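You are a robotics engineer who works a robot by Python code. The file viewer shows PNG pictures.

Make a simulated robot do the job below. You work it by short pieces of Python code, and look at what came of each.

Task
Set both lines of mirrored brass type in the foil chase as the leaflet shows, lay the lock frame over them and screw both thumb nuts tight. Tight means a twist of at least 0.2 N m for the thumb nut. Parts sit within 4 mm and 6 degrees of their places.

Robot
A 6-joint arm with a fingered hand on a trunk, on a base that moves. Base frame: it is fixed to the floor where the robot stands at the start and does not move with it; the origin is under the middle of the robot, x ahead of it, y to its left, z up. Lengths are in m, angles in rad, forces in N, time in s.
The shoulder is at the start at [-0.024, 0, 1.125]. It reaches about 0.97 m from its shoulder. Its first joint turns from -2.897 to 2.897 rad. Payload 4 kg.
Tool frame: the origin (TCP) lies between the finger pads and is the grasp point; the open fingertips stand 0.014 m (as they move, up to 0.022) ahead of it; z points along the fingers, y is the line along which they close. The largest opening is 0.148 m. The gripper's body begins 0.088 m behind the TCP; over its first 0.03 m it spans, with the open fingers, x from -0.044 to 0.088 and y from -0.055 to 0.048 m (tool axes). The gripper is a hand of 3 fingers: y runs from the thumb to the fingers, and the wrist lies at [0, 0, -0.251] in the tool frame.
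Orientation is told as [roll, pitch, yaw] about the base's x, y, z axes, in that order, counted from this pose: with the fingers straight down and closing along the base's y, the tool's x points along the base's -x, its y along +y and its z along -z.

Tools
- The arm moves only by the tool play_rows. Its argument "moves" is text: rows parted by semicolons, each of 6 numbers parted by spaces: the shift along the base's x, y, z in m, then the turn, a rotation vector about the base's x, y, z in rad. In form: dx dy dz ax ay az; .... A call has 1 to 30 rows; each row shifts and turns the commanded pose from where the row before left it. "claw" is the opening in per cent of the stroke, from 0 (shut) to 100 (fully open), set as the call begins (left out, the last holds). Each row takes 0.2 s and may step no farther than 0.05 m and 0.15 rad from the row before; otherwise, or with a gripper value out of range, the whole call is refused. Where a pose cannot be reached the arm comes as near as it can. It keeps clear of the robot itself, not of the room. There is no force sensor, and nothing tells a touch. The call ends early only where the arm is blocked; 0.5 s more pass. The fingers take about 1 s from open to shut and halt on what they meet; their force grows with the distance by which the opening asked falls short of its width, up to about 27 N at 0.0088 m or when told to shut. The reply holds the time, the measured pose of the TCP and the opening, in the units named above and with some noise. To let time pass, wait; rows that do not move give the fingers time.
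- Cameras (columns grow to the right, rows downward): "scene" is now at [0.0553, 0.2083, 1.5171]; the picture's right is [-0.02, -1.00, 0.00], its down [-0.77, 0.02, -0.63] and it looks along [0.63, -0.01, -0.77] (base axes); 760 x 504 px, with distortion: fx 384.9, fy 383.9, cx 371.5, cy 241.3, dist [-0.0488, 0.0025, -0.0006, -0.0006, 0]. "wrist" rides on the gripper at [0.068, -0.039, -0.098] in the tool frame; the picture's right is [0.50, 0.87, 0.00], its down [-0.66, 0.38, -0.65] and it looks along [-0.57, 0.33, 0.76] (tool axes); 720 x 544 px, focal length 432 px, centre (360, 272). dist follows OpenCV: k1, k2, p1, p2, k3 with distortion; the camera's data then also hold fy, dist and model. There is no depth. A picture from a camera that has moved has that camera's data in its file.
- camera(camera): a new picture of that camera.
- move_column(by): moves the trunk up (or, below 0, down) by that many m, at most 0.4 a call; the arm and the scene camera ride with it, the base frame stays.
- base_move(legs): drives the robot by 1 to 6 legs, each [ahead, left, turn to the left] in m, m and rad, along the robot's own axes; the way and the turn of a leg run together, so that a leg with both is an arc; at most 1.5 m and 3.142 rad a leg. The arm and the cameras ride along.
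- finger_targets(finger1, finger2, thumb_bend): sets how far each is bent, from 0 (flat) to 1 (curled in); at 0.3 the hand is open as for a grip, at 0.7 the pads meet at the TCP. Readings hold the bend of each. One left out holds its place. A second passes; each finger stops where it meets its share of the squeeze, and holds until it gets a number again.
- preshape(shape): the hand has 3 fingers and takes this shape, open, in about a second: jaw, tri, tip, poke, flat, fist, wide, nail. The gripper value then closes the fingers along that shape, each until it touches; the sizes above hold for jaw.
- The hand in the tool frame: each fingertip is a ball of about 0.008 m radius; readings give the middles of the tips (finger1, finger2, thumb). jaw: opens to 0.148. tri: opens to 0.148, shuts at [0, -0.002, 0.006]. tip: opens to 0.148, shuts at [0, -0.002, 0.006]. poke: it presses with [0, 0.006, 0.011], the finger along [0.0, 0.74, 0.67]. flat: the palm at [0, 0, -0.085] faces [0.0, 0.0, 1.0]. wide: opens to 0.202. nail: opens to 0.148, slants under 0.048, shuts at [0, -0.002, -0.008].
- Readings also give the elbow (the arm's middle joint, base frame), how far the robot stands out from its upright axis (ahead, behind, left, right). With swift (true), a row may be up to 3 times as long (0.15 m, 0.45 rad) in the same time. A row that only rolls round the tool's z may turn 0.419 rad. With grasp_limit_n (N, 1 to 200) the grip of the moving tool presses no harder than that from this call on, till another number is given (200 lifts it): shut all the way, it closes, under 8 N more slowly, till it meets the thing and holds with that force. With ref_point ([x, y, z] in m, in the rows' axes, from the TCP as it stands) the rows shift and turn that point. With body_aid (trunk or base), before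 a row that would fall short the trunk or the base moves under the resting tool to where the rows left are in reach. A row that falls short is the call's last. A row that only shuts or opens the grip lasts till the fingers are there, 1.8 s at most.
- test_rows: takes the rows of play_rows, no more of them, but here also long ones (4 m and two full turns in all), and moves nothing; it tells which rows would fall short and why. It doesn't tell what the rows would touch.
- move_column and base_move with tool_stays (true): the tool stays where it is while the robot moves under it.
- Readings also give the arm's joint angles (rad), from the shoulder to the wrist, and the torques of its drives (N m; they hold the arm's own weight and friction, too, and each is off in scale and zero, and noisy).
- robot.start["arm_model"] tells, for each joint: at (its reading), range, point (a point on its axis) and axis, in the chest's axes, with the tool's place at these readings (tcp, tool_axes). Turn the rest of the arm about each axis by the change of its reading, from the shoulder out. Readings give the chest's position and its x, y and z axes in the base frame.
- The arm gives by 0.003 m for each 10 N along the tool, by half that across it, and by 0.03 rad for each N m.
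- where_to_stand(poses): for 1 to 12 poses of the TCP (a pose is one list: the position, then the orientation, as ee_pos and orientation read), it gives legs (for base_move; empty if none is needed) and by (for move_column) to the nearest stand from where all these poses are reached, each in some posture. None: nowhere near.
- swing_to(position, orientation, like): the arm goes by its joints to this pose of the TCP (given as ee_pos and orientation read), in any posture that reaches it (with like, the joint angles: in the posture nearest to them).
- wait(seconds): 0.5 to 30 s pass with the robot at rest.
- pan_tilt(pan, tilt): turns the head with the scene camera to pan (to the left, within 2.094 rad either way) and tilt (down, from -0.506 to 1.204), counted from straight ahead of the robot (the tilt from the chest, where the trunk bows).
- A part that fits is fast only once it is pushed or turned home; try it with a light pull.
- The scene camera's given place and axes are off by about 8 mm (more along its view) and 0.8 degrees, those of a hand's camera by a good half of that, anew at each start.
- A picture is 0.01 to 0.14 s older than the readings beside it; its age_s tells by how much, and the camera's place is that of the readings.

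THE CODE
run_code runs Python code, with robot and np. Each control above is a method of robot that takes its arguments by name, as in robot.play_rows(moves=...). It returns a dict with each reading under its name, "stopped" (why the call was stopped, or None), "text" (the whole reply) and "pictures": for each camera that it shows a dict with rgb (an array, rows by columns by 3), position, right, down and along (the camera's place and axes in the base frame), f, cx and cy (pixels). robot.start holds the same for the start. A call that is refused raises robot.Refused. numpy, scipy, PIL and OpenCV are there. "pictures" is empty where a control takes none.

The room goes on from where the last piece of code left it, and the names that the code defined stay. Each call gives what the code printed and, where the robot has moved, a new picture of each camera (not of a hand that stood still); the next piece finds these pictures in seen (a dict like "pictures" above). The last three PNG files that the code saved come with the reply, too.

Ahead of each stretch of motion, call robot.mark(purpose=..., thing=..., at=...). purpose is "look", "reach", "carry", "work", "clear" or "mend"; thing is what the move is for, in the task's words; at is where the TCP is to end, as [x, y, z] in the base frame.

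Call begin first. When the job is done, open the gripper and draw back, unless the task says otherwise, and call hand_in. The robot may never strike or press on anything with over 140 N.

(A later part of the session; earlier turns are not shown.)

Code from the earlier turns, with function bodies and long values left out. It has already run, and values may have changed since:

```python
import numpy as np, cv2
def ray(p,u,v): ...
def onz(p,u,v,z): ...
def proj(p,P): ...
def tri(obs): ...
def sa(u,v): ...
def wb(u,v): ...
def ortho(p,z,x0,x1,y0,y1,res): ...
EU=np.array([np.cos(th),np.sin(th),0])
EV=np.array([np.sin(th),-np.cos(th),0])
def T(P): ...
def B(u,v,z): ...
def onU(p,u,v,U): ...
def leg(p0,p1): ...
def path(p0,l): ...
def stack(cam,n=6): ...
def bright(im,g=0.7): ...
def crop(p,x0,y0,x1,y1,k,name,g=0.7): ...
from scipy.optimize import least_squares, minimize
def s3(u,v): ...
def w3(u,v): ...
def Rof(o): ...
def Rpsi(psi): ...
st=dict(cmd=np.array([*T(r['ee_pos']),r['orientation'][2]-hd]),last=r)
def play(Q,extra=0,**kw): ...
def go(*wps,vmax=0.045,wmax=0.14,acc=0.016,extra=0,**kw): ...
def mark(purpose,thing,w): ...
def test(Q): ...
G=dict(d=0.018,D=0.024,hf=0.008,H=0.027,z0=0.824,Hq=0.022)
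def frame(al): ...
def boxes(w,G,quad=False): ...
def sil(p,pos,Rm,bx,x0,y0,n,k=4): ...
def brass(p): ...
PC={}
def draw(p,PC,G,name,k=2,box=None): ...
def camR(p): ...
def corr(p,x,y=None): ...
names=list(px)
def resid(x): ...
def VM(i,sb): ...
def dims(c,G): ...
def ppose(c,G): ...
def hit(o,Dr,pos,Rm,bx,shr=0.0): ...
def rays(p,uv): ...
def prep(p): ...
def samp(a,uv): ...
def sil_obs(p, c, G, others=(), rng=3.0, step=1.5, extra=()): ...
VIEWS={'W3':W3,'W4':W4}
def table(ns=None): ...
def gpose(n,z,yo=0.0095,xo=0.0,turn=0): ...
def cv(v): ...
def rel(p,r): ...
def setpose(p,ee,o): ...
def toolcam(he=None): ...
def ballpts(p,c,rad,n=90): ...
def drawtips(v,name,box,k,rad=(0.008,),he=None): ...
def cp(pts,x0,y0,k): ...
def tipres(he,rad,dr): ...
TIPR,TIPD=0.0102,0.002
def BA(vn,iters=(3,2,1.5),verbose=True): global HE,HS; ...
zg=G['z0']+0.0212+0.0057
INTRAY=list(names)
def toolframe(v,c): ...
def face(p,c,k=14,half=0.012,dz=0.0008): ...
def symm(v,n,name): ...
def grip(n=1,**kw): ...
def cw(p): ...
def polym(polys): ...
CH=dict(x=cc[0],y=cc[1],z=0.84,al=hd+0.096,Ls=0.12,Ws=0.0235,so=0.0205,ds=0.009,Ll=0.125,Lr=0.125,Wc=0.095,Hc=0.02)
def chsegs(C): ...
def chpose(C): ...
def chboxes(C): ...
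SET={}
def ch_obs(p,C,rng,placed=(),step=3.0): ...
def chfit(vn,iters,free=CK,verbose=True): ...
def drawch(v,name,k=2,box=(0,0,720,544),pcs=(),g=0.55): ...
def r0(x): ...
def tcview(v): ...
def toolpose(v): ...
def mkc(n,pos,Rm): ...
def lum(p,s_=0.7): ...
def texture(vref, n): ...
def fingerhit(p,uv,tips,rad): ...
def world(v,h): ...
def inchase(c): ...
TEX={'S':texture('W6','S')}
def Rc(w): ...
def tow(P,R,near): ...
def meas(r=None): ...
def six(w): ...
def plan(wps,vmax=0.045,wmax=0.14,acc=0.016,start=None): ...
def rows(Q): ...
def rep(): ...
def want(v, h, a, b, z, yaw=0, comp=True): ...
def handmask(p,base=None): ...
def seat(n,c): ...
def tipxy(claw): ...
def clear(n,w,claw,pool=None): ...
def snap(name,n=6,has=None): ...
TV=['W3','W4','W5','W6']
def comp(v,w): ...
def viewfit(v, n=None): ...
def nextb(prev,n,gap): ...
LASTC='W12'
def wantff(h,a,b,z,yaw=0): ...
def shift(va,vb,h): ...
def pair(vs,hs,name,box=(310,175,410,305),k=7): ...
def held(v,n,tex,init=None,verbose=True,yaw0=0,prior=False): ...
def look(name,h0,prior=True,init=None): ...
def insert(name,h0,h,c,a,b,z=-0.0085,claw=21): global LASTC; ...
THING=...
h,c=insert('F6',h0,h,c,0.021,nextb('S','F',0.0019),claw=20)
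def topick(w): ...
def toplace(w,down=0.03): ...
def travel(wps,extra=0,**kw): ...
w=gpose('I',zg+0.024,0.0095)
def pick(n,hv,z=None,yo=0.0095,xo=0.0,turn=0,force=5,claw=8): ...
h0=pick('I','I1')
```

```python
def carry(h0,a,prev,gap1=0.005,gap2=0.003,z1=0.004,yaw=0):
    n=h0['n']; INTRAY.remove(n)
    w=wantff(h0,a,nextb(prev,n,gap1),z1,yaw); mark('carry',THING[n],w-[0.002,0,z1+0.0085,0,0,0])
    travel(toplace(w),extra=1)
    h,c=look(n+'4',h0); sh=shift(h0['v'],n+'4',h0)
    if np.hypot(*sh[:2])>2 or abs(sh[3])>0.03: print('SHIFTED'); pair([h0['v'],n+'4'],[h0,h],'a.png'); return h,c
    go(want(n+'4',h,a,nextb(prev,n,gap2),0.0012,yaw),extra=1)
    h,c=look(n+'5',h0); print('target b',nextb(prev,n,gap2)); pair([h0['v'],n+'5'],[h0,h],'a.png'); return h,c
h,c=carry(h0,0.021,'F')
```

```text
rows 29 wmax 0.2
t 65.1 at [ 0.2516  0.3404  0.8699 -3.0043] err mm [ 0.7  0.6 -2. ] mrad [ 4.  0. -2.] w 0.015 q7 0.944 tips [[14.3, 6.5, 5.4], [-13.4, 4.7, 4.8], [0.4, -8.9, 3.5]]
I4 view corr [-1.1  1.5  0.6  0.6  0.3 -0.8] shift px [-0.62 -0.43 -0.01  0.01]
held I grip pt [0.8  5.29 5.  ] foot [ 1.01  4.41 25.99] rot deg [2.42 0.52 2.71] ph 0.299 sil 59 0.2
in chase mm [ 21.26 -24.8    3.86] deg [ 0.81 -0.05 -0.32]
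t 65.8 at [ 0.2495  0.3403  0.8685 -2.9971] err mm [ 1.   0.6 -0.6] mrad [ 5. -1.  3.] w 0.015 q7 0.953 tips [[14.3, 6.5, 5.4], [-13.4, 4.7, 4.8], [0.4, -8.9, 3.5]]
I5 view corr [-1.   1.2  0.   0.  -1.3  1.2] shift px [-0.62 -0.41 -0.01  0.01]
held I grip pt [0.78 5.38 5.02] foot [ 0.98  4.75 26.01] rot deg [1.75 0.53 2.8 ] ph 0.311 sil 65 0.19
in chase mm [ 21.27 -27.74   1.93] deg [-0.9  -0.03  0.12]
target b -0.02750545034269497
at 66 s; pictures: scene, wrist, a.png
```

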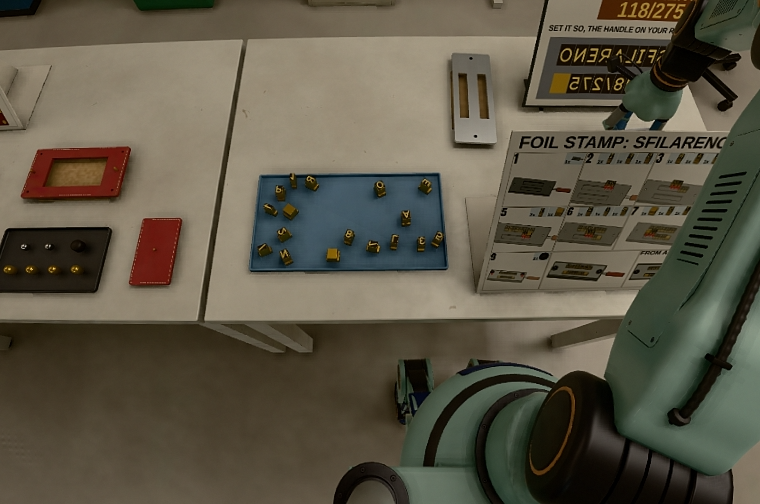

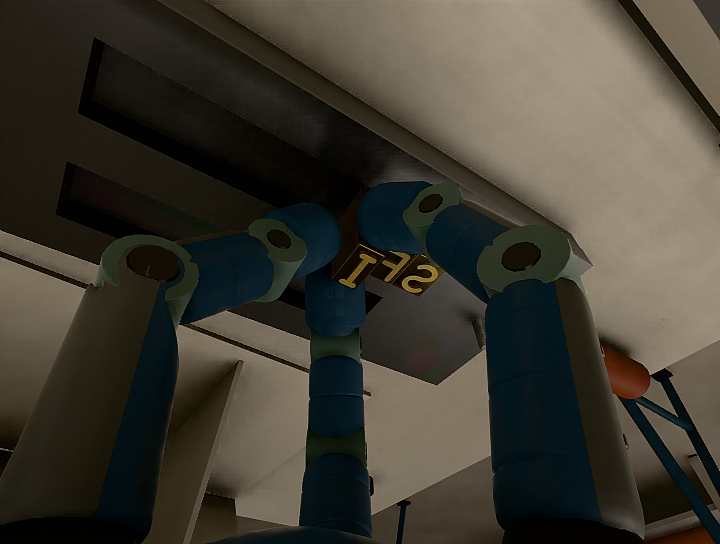

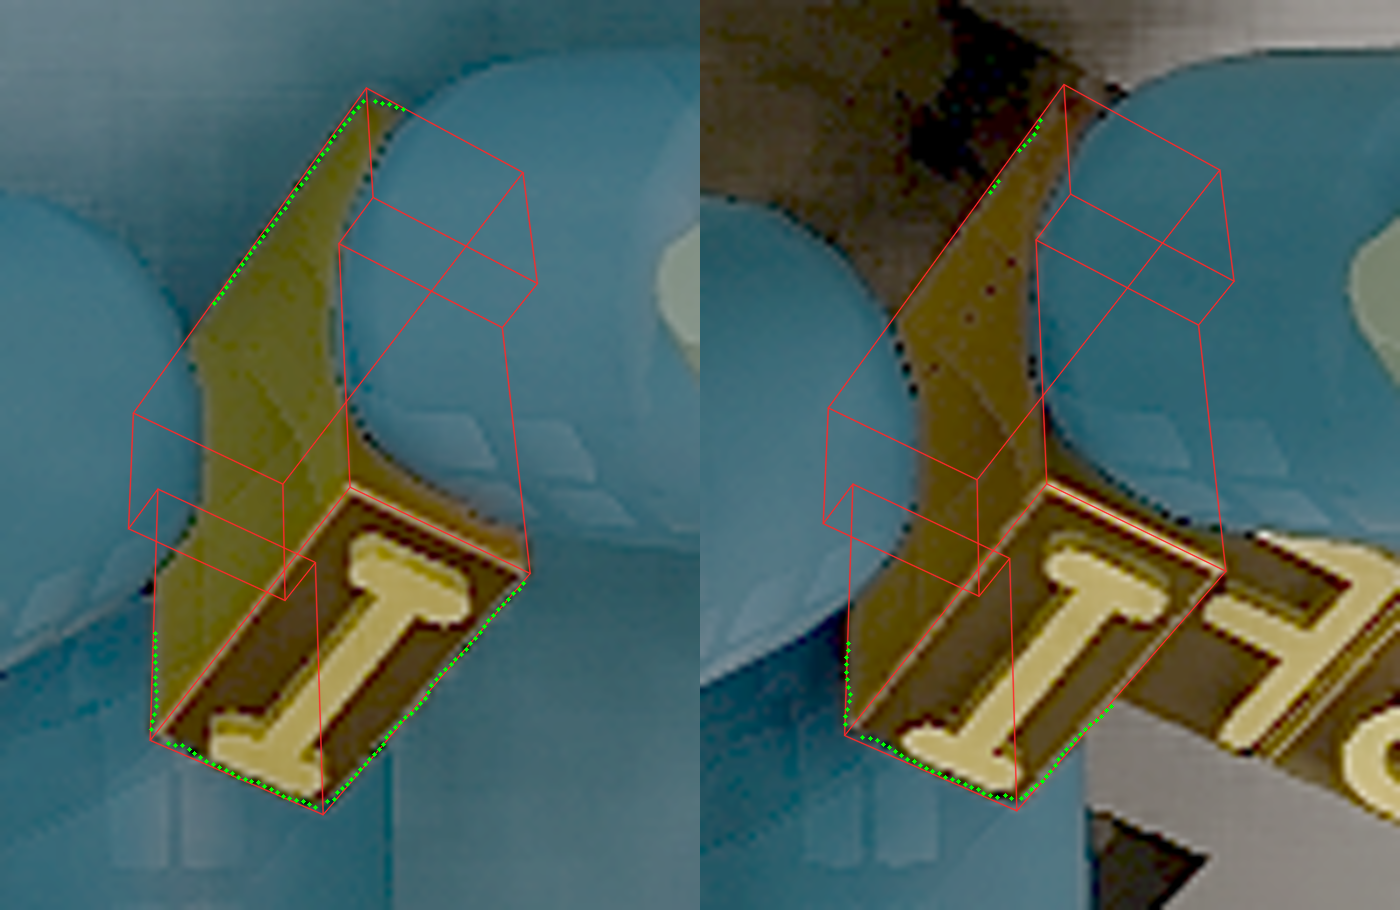

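```python
h,c=insert('I6',h0,h,c,0.021,nextb('F','I',0.0028),claw=20)
print('gap',SET['I']['b']-nextb('F','I',0))
```

```text
t 66.9 at [ 0.2491  0.3401  0.8585 -2.9941] err mm [ 0.5  0.6 -0.2] mrad [ 8. -1.  2.] w 0.015 q7 0.953 tips [[14.3, 6.5, 5.4], [-13.4, 4.7, 4.8], [0.4, -8.9, 3.5]]
I6i view corr [-0.5  1.2 -0.7  0.2 -0.3 -1.7] shift px [-0.55 -0.28 -0.01  0.01]
held I grip pt [0.78 5.44 5.  ] foot [ 0.98  4.89 25.99] rot deg [1.5  0.52 2.78] ph 0.317 sil 67 0.17
in chase mm [ 21.27 -27.93  -8.79] deg [-1.14  0.02  0.16]
t 67.9 at [ 0.2491  0.3401  0.8589 -2.9952] err mm [0.5 0.6 0.2] mrad [ 7. -4.  2.] w 0.0298 q7 0.953 tips [[20.0, 12.2, 6.2], [-20.1, 12.0, 5.8], [0.2, -21.5, 6.4]]
tips [[0.02, 0.0122, 0.0062], [-0.0201, 0.012, 0.0058], [0.0002, -0.0215, 0.0064]] [0.62, 0.62, 0.62] None
I6r view corr [-0.5  1.2 -0.7  2.  -0.7 -0.3] shift px [ 5.32  1.34 -0.03  0.02]
held I grip pt [0.4  7.61 6.03] foot [ 1.    6.59 26.99] rot deg [2.83 1.58 2.36] ph 0.236 sil 46 0.14
in chase mm [ 21.38 -29.64  -9.25] deg [ 0.19 -1.05  0.61]
gap 0.0008637631823884134
at 68 s; pictures: scene, wrist, a.png
```

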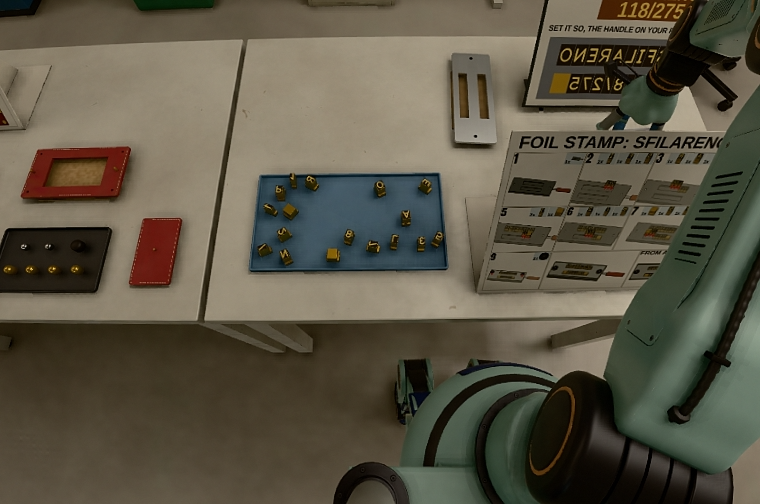

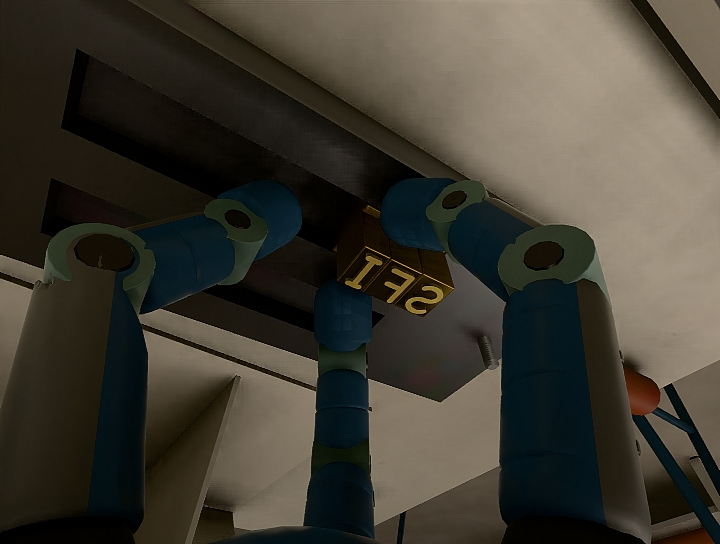

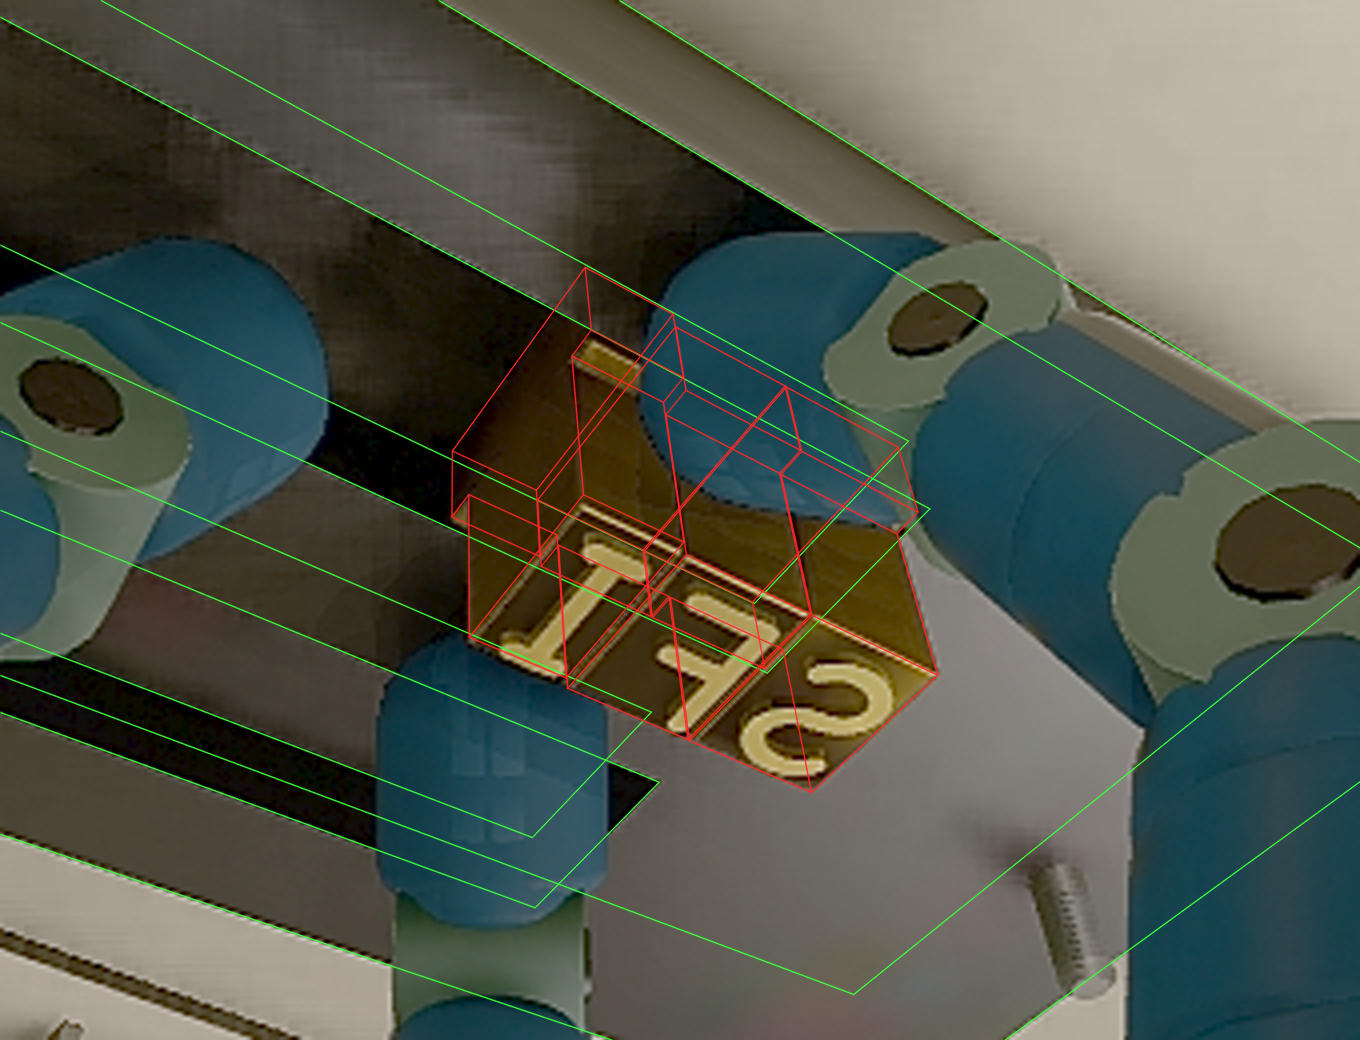

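```python
def seatfit(v,ns=None,verbose=True):
    p=cv(v); Y=lum(p); cp_,Rch=chpose(CH); mk=VIEWS[v].get('fm')
    for n in ns or list(SET):
        top,ref=TEX[n]; c=SET[n]; al0=c['al']-CH['al']
        def uvs(x): return proj(p,top@(Rch@frame(x[2])).T+cp_+Rch@[x[0],x[1],-CH['ds']])
        x0=np.r_[c['a'],c['b'],al0]; uv=uvs(x0)
        if uv.min()<3 or uv[:,0].max()>716 or uv[:,1].max()>540 or c['q']: continue
        ok=samp(p['_b'],uv[:,None])[:,0]>0.5
        if ok.mean()<0.7: continue
        def res(x):
            a=samp(Y,uvs(x)[ok][:,None])[:,0].astype(float); b=ref[ok]; return (a-a.mean())/a.std()-(b-b.mean())/b.std()
        x0[1]+=min((np.mean(res(x0+[0,d,0])**2),d) for d in np.arange(-.003,.0031,.00025))[1]
        hh=[5e-5,5e-5,4e-3]; so=least_squares(res,x0,lambda x:np.stack([(res(x+np.eye(3)[i]*hh[i])-res(x-np.eye(3)[i]*hh[i]))/(2*hh[i]) for i in range(3)],1),x_scale=[1e-3,1e-3,.05],loss='soft_l1',f_scale=0.3); x=so.x
        e=np.sqrt(np.mean(so.fun**2))
        if e<0.5: P=cp_+Rch@[x[0],x[1],-CH['ds']]; c.update(x=P[0],y=P[1],z=P[2],al=CH['al']+x[2],a=x[0],b=x[1])
        c['e']=e
    if verbose:
        for sg in(1,-1):
            edge=-CH['Ls']/2; out=[]
            for n,c in SET.items():
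                if c['a']*sg>0: out.append('[%.2f] %s a%.1f b%.2f y%.1f e%.2f'%((c['b']-PC[n]['w']/2-edge)*1000,n,c['a']*1000,c['b']*1000,np.degrees(c['al']-CH['al']),c.get('e',0))); edge=c['b']+PC[n]['w']/2
            if out: print(' '.join(out),'| left %.2f'%((CH['Ls']/2-edge)*1000))
seatfit('I6r')
table(['S','F','I','L','A','R','E','N','O']); print(sum(PC[n]['w'] for n in ['S','F','I','L','A','R','E','N','O']))
w=gpose('L',zg+0.024,0.009); print(w,clear('L',gpose('L',zg,0.009),20))
mark('reach',THING['L'],gpose('L',zg,0.009))
r=travel(topick(w))
snap('L1'); TV.append('L1'); BA(TV,(6,2.5,1.5)); table(['L','three','seven','A','five']); print(clear('L',gpose('L',zg,0.009),20))
draw(cv('L1'),{k:PC[k] for k in INTRAY},G,'a.png',2)
```

```text
[0.01] S a20.5 b-54.38 y0.1 e0.24 [0.37] F a20.4 b-41.33 y0.1 e0.15 [0.55] I a20.3 b-30.14 y0.1 e0.23 | left 86.58
S      [0.7599 0.2399] al 6.4 w 13.22
F      [0.8397 0.1545] al 24.5 w 12.15
I      [0.8286 0.1152] al 272.2 w 9.14
L      [0.7013 0.1161] al 168.5 w 11.18
A      [0.6793 0.1642] al 186.8 w 14.76
R      [0.8604 0.2374] al 61.2 w 13.34
E      [0.639  0.2318] al 55.2 w 13.08
N      [0.8964 0.0861] al 27.4 w 14.01
O      [0.7275 0.2259] al 26.8 w 15.35
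0.11621387695146673
[ 0.6924  0.1143  0.8745 -0.2003] ['11.9 seven', '10.7 A', '-3.8 three']
rows 25 wmax 0.14
t 73.5 at [ 0.6945  0.1143  0.8742 -0.1982] err mm [ 2.1 -0.  -0.3] mrad [2. 2. 1.] w 0.0305 q7 -0.698 tips [[18.5, 12.1, 5.2], [-20.1, 12.0, 5.8], [1.1, -23.0, 5.6]]
n 5669 mad px 0.202 HE [ 0.0053 -0.0005 -0.0078  0.0023  0.0052  0.0052] sd [0.0003 0.0005 0.0007 0.0006 0.0015 0.0017] cam [ 0.0752 -0.0373 -0.1035]
{'d': 0.01677, 'D': 0.02266, 'hf': 0.00954, 'H': 0.0277, 'z0': 0.82423, 'Hq': 0.02162, 'bias': -0.41635} sd z0 0.0008
W3 [-0.2  0.5 -2.4  0.3  0.6  0.5] 326 0.21
W4 [ 0.2  0.1 -0.1 -0.5 -0.   1.4] 1070 0.2
W5 [ 0.9  0.1  0.3 -0.4  1.  -0.5] 765 0.19
W6 [-0.4 -0.2  0.1 -0.1 -1.3 -1.3] 796 0.18
F1 [-0.5 -0.6  0.3  0.9  0.4  0.3] 1207 0.22
I1 [ 0.7  0.3 -0.5  0.1  0.2  0.1] 652 0.21
L1 [-0.7  0.2  0.1 -0.3 -0.3 -0.2] 853 0.2
L      [0.7016 0.1166] al 168.8 w 11.55
three  [0.6533 0.1132] al 180.4 w 11.94
seven  [0.7404 0.1068] al 78.8 w 12.00
A      [0.6799 0.1647] al 186.9 w 15.07
five   [0.6224 0.1224] al 149.7 w 13.71
['12.1 seven', '10.3 A', '-4.6 three']
at 73 s; pictures: scene, wrist, a.png
```

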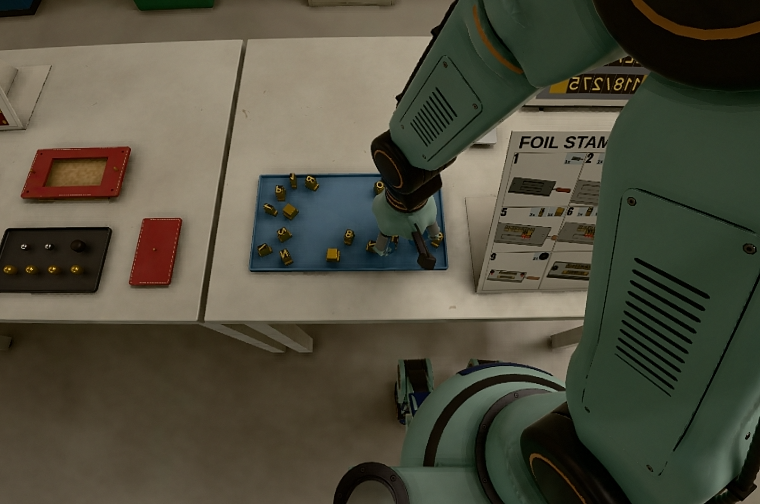

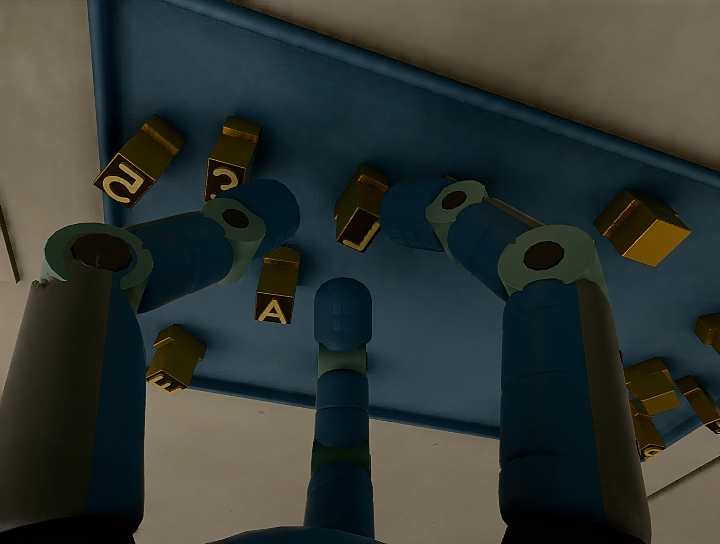

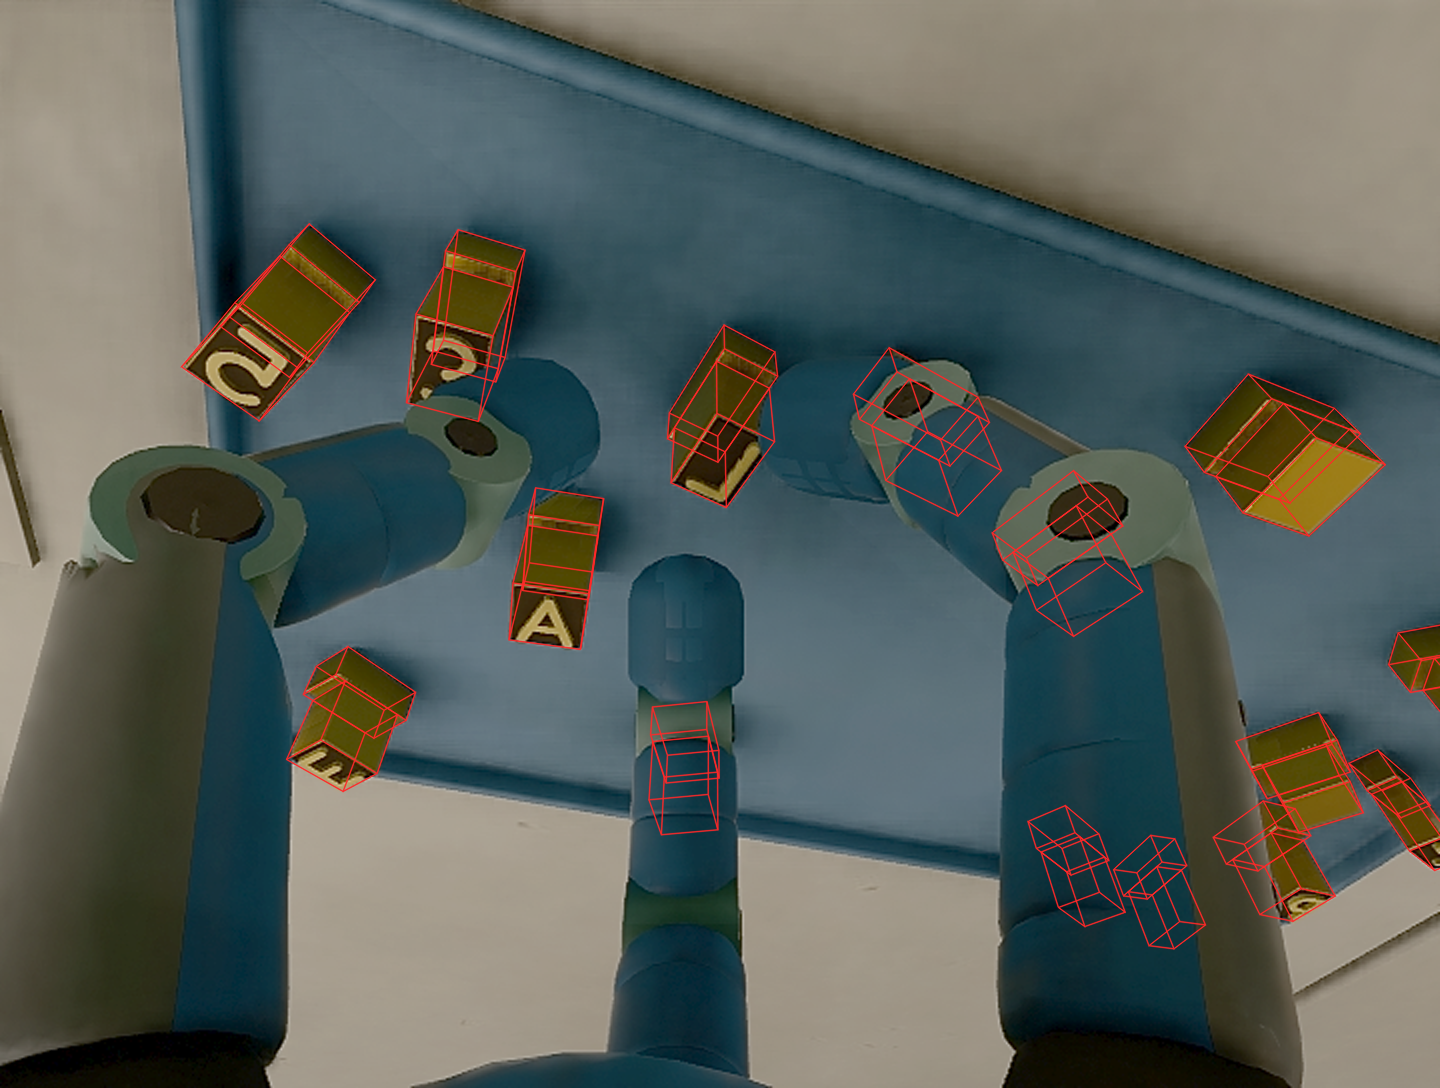

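```python
r=robot.finger_targets(thumb_bend=0.675); st['last']=r; rep(); print(r['bend'],r['stopped'])
def clear2(n,w,tips):
    R=Rc(six(w)); P=B(*w[:3]); out=[]
    for t,u in zip(np.array(tips),np.array([(.866,.5),(-.866,.5),(0,-1)])):
        best=(1,'')
        for s_ in(0,.003,.006,.009,.012,.018):
            c=P+R@(t+np.r_[u*(TIPD+s_*0.45),-s_*0.89])
            for m in INTRAY:
                pos,Rm=ppose(PC[m],G); l=(c-pos)@Rm
                for lo,hi in boxes(PC[m]['w'],G,PC[m]['q']):
                    d=np.linalg.norm(l-np.clip(l,lo,hi))-0.0103
                    if d<best[0]: best=(d,m)
        out.append('%.1f %s'%(best[0]*1000,best[1]))
    return out
zg=G['z0']+0.0269
print(clear2('L',gpose('L',zg,0.009),r['fingertips']))
```

```text
t 74.6 at [ 0.6946  0.1144  0.8742 -0.1962] err mm [ 2.1  0.1 -0.3] mrad [ 4.  2. -0.] w 0.0186 q7 -0.698 tips [[18.5, 12.1, 5.2], [-20.1, 12.0, 5.8], [0.0, -15.6, 5.1]]
[0.62, 0.62, 0.66] None
['1.5 L', '3.1 L', '1.6 three']
at 75 s; pictures: scene, wrist
```

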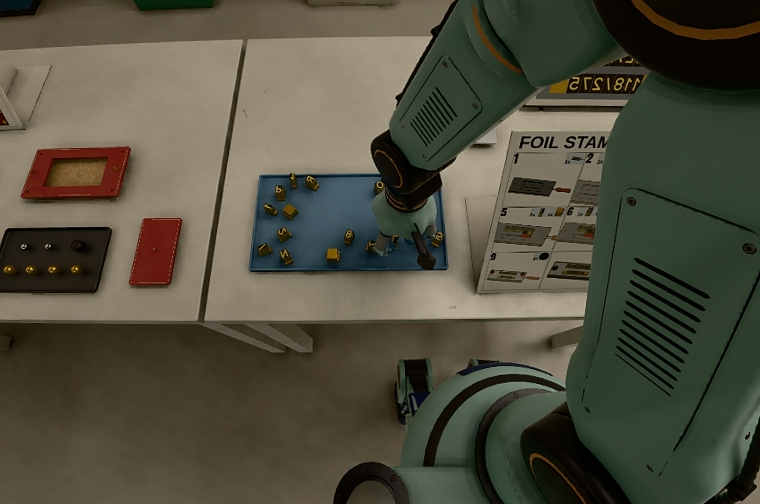

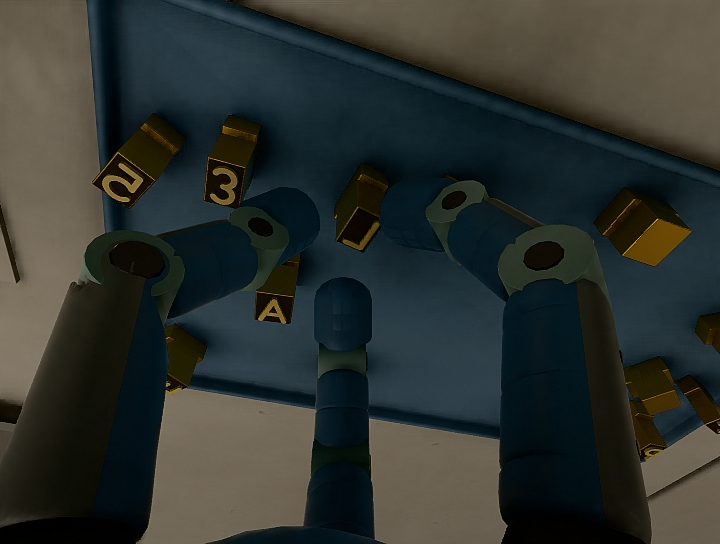

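```python
r=go(comp('L1',gpose('L',zg+0.0205,0.008,-0.0005)))
print(clear2('L',gpose('L',zg,0.008,-0.0005),r['fingertips']))
if r['fingertips'][2][1]>-0.017:
    h0=pick('L','L1',yo=0.008,xo=-0.0005)
```

```text
t 75.3 at [ 0.6937  0.1152  0.8714 -0.1962] err mm [ 1.4  0.1 -0.5] mrad [2. 3. 0.] w 0.0169 q7 -0.698 tips [[18.5, 12.1, 5.2], [-20.1, 12.0, 5.8], [0.3, -14.6, 6.1]]
['2.0 L', '2.6 L', '3.3 three']
t 76.3 at [ 0.6924  0.1165  0.8509 -0.1962] err mm [ 0.1  1.4 -0.5] mrad [2. 3. 0.] w 0.0169 q7 -0.663 tips [[18.5, 12.1, 5.2], [-20.1, 12.0, 5.8], [0.3, -14.6, 6.1]]
L2 corr [ 0.2  1.5 -0.1 -0.7  1.7 -3.2] L n 137 mad 0.27 in tool [ 0.2  8.4 26.6] yaw -0.2
t 77.4 at [ 0.6928  0.1165  0.8513 -0.1962] err mm [ 0.5  1.4 -0.1] mrad [2. 3. 0.] w 0.0134 q7 -0.663 tips [[14.7, 6.9, 5.7], [-14.9, 7.0, 7.0], [0.5, -13.4, 4.5]]
tips [[0.0147, 0.0069, 0.0057], [-0.0149, 0.007, 0.007], [0.0005, -0.0134, 0.0045]] [0.65, 0.65, 0.67] None
held L grip pt [-0.05  5.89  5.61] foot [-0.13  5.8  26.61] rot deg [ 0.22 -0.21  0.11] ph 0.169 sil 157 0.19
at 77 s; pictures: scene, wrist, a.png
```

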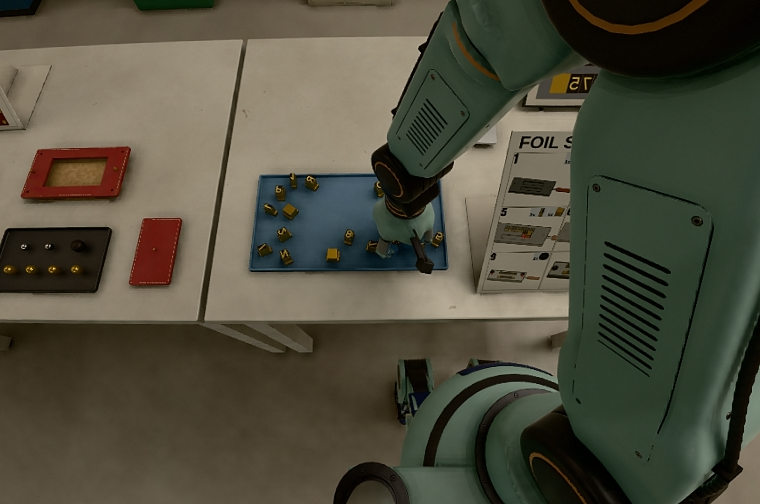

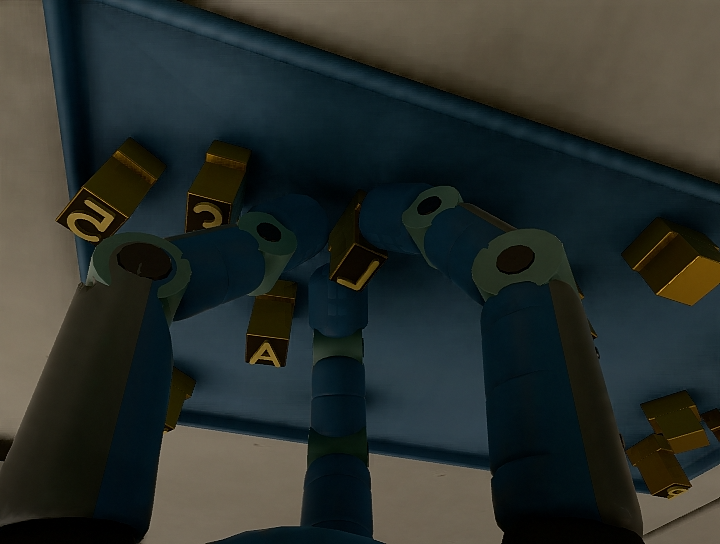

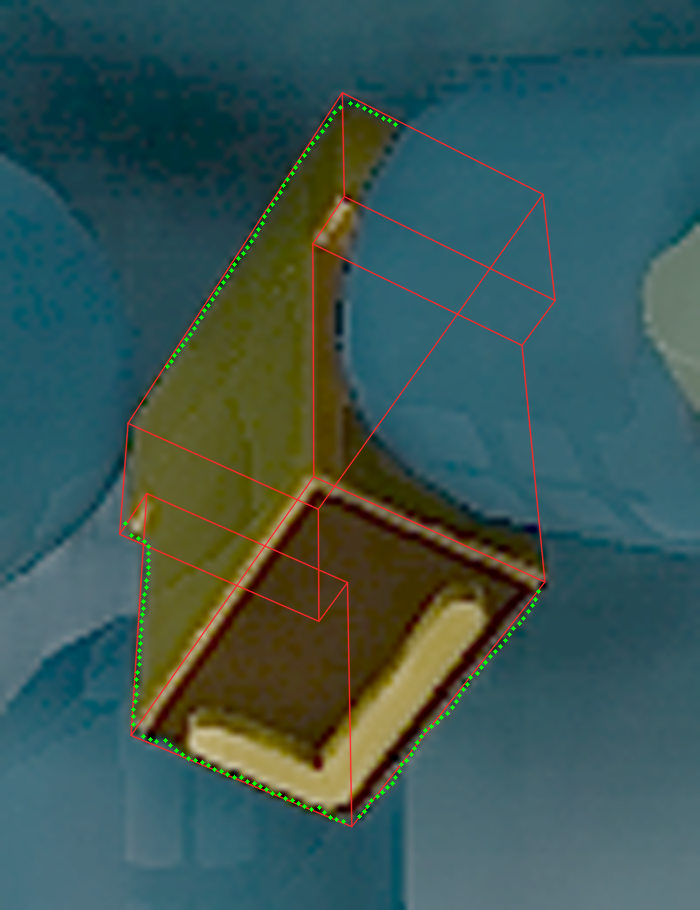

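```python
snap('L3b'); print(shift('L3','L3b',h0)); h0=held('L3b','L',TEX['L'],h0['x'])
h,c=carry(h0,0.0208,'I',gap2=0.0026)
```

```text
[-0.0013 -0.0016 -0.     -0.0002]
held L grip pt [-0.07  5.9   5.65] foot [-0.12  5.82 26.65] rot deg [ 0.21 -0.13  0.17] ph 0.167 sil 158 0.18
rows 26 wmax 0.14
t 83.2 at [ 0.2614  0.3403  0.8713 -3.0444] err mm [-0.2  1.5 -1.1] mrad [ 3. -2.  1.] w 0.0124 q7 0.963 tips [[12.5, 7.9, 5.6], [-13.8, 7.3, 6.4], [0.4, -14.5, 6.1]]
L4 view corr [-1.1  1.4 -0.1 -0.3 -0.7 -0.5] shift px [ 0.58 -0.37 -0.    0.  ]
held L grip pt [0.02 6.13 5.87] foot [-0.01  6.18 26.87] rot deg [-0.13 -0.09 -0.08] ph 0.383 sil 96 0.25
in chase mm [ 21.29 -16.29   3.6 ] deg [-0.39 -0.12  0.2 ]
t 83.8 at [ 0.2605  0.3386  0.8694 -3.0474] err mm [-0.   0.1 -0.6] mrad [3. 1. 3.] w 0.0124 q7 0.956 tips [[12.5, 7.9, 5.6], [-13.0, 7.2, 6.0], [0.4, -14.5, 6.1]]
L5 view corr [-0.4 -0.1 -0.5  3.7 -1.9  2.4] shift px [ 0.65 -0.47 -0.    0.  ]
held L grip pt [0.03 6.15 5.92] foot [ 0.    6.18 26.92] rot deg [-0.09 -0.08 -0.3 ] ph 0.361 sil 99 0.21
in chase mm [ 20.91 -16.92   1.14] deg [0.23 0.31 0.41]
target b -0.017183311355503994
at 84 s; pictures: scene, wrist, a.png
```

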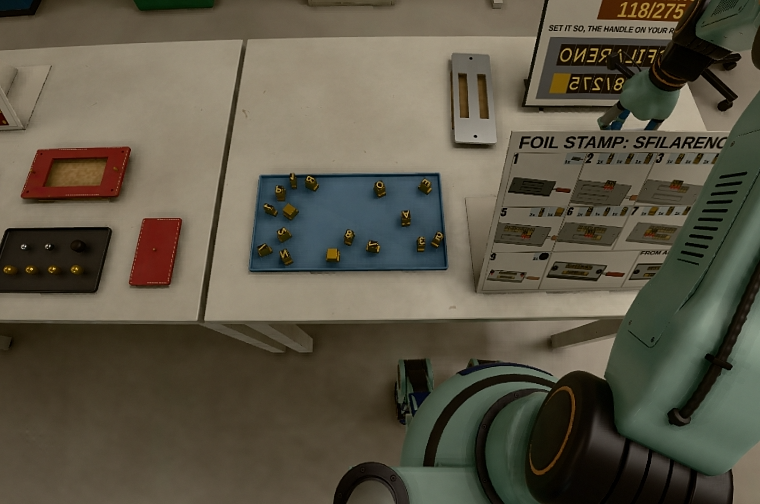

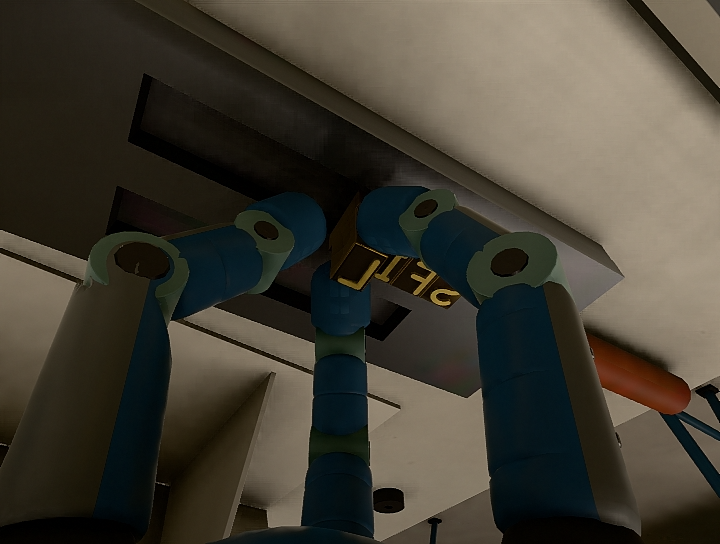

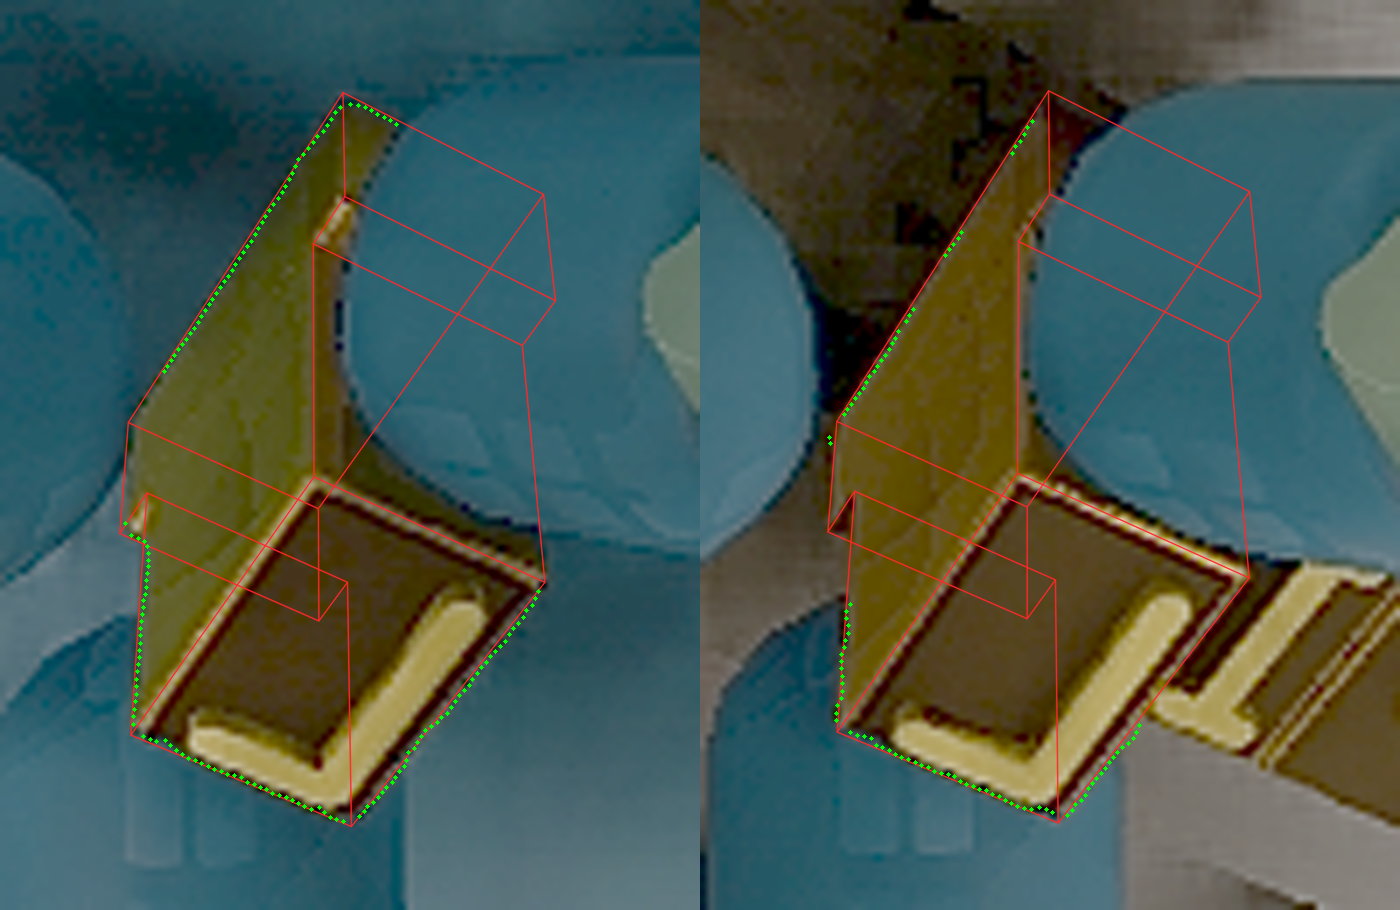

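```python
h,c=look('L5b',h0); chfit(['L5b'],(1.5,),free=[])
p,_=inchase(c)
if abs(p[0]-0.0209)<0.0005:
    h,c=insert('L6',h0,h,c,0.0208,nextb('I','L',0.002),claw=21); seatfit('L6r')
```

```text
L5b view corr [-0.4 -0.1 -0.5  3.7 -1.9  2.4] shift px [ 0.65 -0.47 -0.    0.  ]
held L grip pt [0.04 6.14 5.91] foot [ 0.01  6.18 26.91] rot deg [-0.11 -0.09 -0.2 ] ph 0.362 sil 100 0.23
in chase mm [ 20.91 -16.92   1.15] deg [0.2  0.32 0.32]
[0.269  0.3166 0.8408] al 0.0947 {'Ls': 122.0, 'Ws': 23.8, 'so': 21.0, 'ds': 10.0, 'Ll': 125.0, 'Lr': 125.0, 'Wc': 100.0, 'Hc': 21.1} sd []
L5b [-0.4 -0.1 -0.5  3.7 -1.9  2.4] 725 0.05
t 85.1 at [ 0.2605  0.3387  0.8607 -3.0454] err mm [0.8 0.2 0.3] mrad [ 5. -1.  3.] w 0.0128 q7 0.955 tips [[12.5, 7.9, 5.6], [-13.0, 7.2, 6.0], [0.4, -14.5, 6.1]]
L6i view corr [-0.8  0.1 -1.3  3.6 -1.9  0.9] shift px [ 0.76  0.22 -0.01  0.02]
held L grip pt [0.   6.14 5.8 ] foot [ 0.02  5.85 26.8 ] rot deg [0.8  0.04 0.2 ] ph 0.398 sil 115 0.19
in chase mm [ 20.69 -16.8   -8.19] deg [ 1.06  0.08 -0.07]
t 86.2 at [ 0.2605  0.3384  0.8601 -3.0454] err mm [ 0.7 -0.  -0.3] mrad [5. 1. 3.] w 0.0333 q7 0.953 tips [[14.0, 11.8, 2.1], [-13.4, 11.8, 2.3], [0.7, -24.0, 6.6]]
tips [[0.014, 0.0118, 0.0021], [-0.0134, 0.0118, 0.0023], [0.0007, -0.024, 0.0066]] [0.66, 0.66, 0.61] None
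L6r view corr [-0.2  0.8 -1.   2.8 -2.4  1.1] shift px [ 3.4   0.12 -0.1  -0.03]
held L grip pt [0.09 9.69 9.65] foot [ 2.2  10.03 30.55] rot deg [-0.76  5.78  3.35] ph 1.398 sil 5 0.56
in chase mm [ 22.27 -20.12 -12.29] deg [-0.44 -5.6  -3.21]
[-2.23] S a20.3 b-56.60 y1.4 e0.35 [0.47] F a20.3 b-43.42 y1.1 e0.29 [2.60] I a20.3 b-30.14 y0.1 e0.59 [-4.64] L a15.1 b-24.42 y-1.3 e0.47 | left 79.64
at 86 s; pictures: scene, wrist, a.png
```

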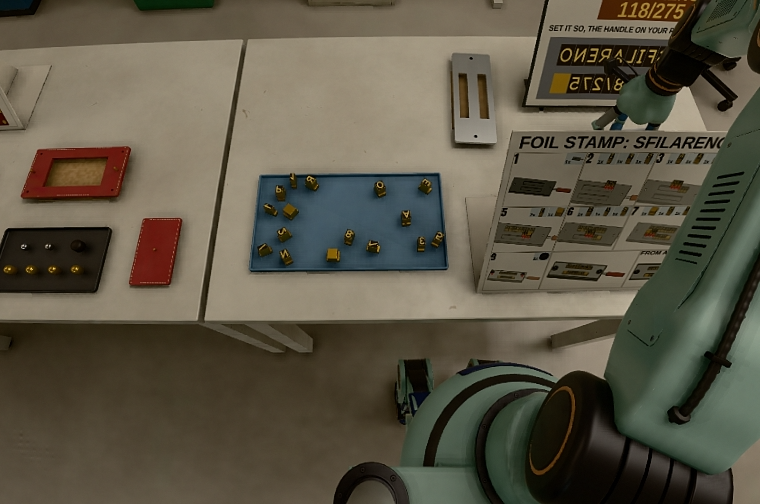

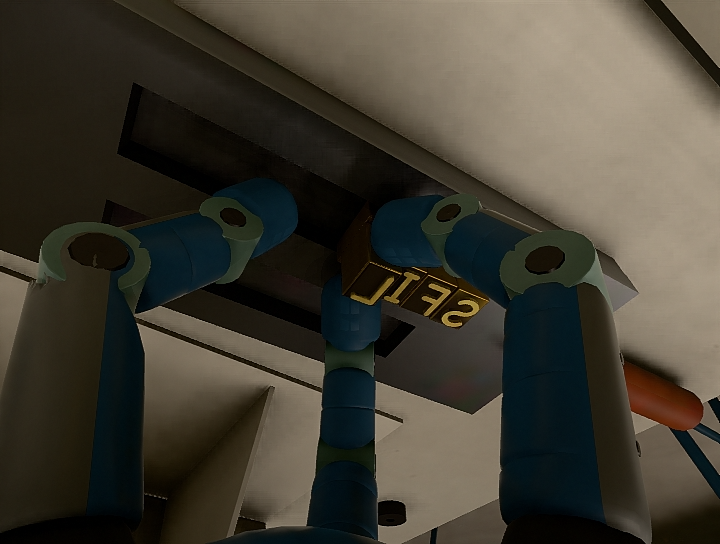

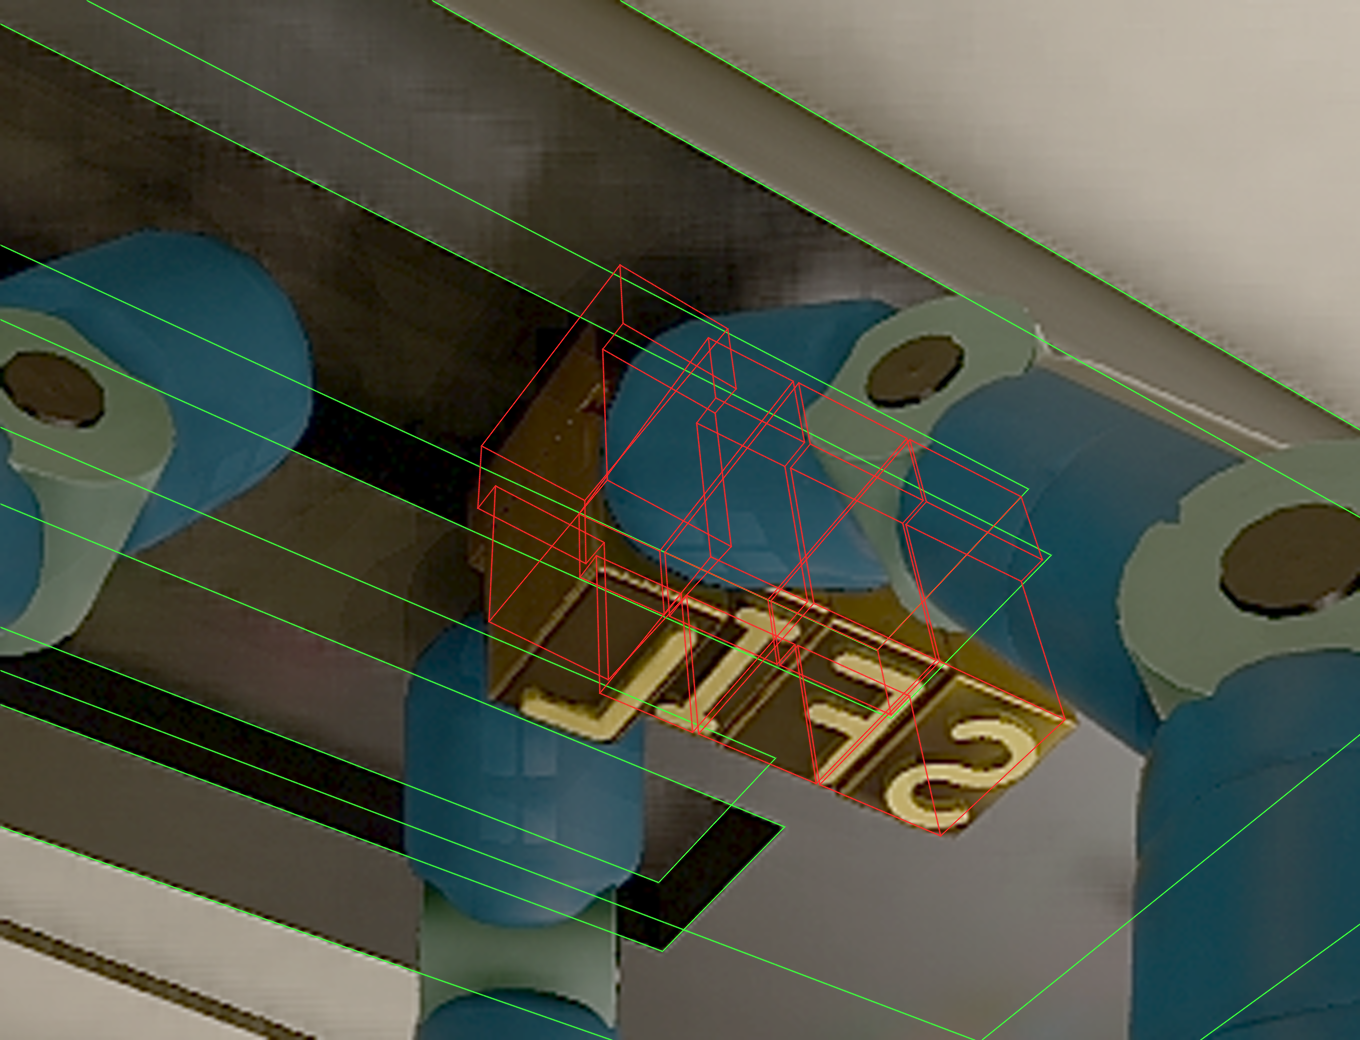

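```python
del SET['L']
cp_,Rch=chpose(CH)
for n,b in (('S',-0.05438),('F',-0.04133),('I',-0.03014)):
    P=cp_+Rch@[0.0204,b,-0.01]; SET[n].update(x=P[0],y=P[1],z=P[2],al=CH['al'],a=0.0204,b=b)
r=robot.wait(seconds=0.5); st['last']=r; rep(); print(r['bend'],r['joint torques'],r['shape'])
h,c=look('L7',h0,False,np.r_[0.0003,0.0105,0.0015,0.05,0,0])
drawch('L7','a.png',6,(260,150,520,370),[c]); crop(VIEWS['L7'],260,150,520,370,6,'b.png',0.45)
```

```text
t 86.7 at [ 0.2605  0.3383  0.8603 -3.0454] err mm [ 0.7 -0.1 -0.1] mrad [5. 1. 3.] w 0.0288 q7 0.955 tips [[15.1, 11.3, 5.0], [-13.9, 12.0, 3.7], [0.7, -24.0, 6.6]]
[0.65, 0.65, 0.61] [3.45, -22.82, 0.57, -6.67, -0.59, 0.12, 0.11] jaw
L7 view corr [-0.3  0.5 -0.5  2.2 -2.   1.3] shift px [ 3.83 11.12 -0.34  0.01]
held L grip pt [1.37 9.35 2.9 ] foot [ 2.37  8.18 23.85] rot deg [ 3.19  2.74 -0.14] ph 0.368 sil 85 0.23
in chase mm [ 22.58 -18.55  -4.9 ] deg [ 3.47 -2.58  0.28]
at 87 s; pictures: scene, wrist, a.png, b.png
```

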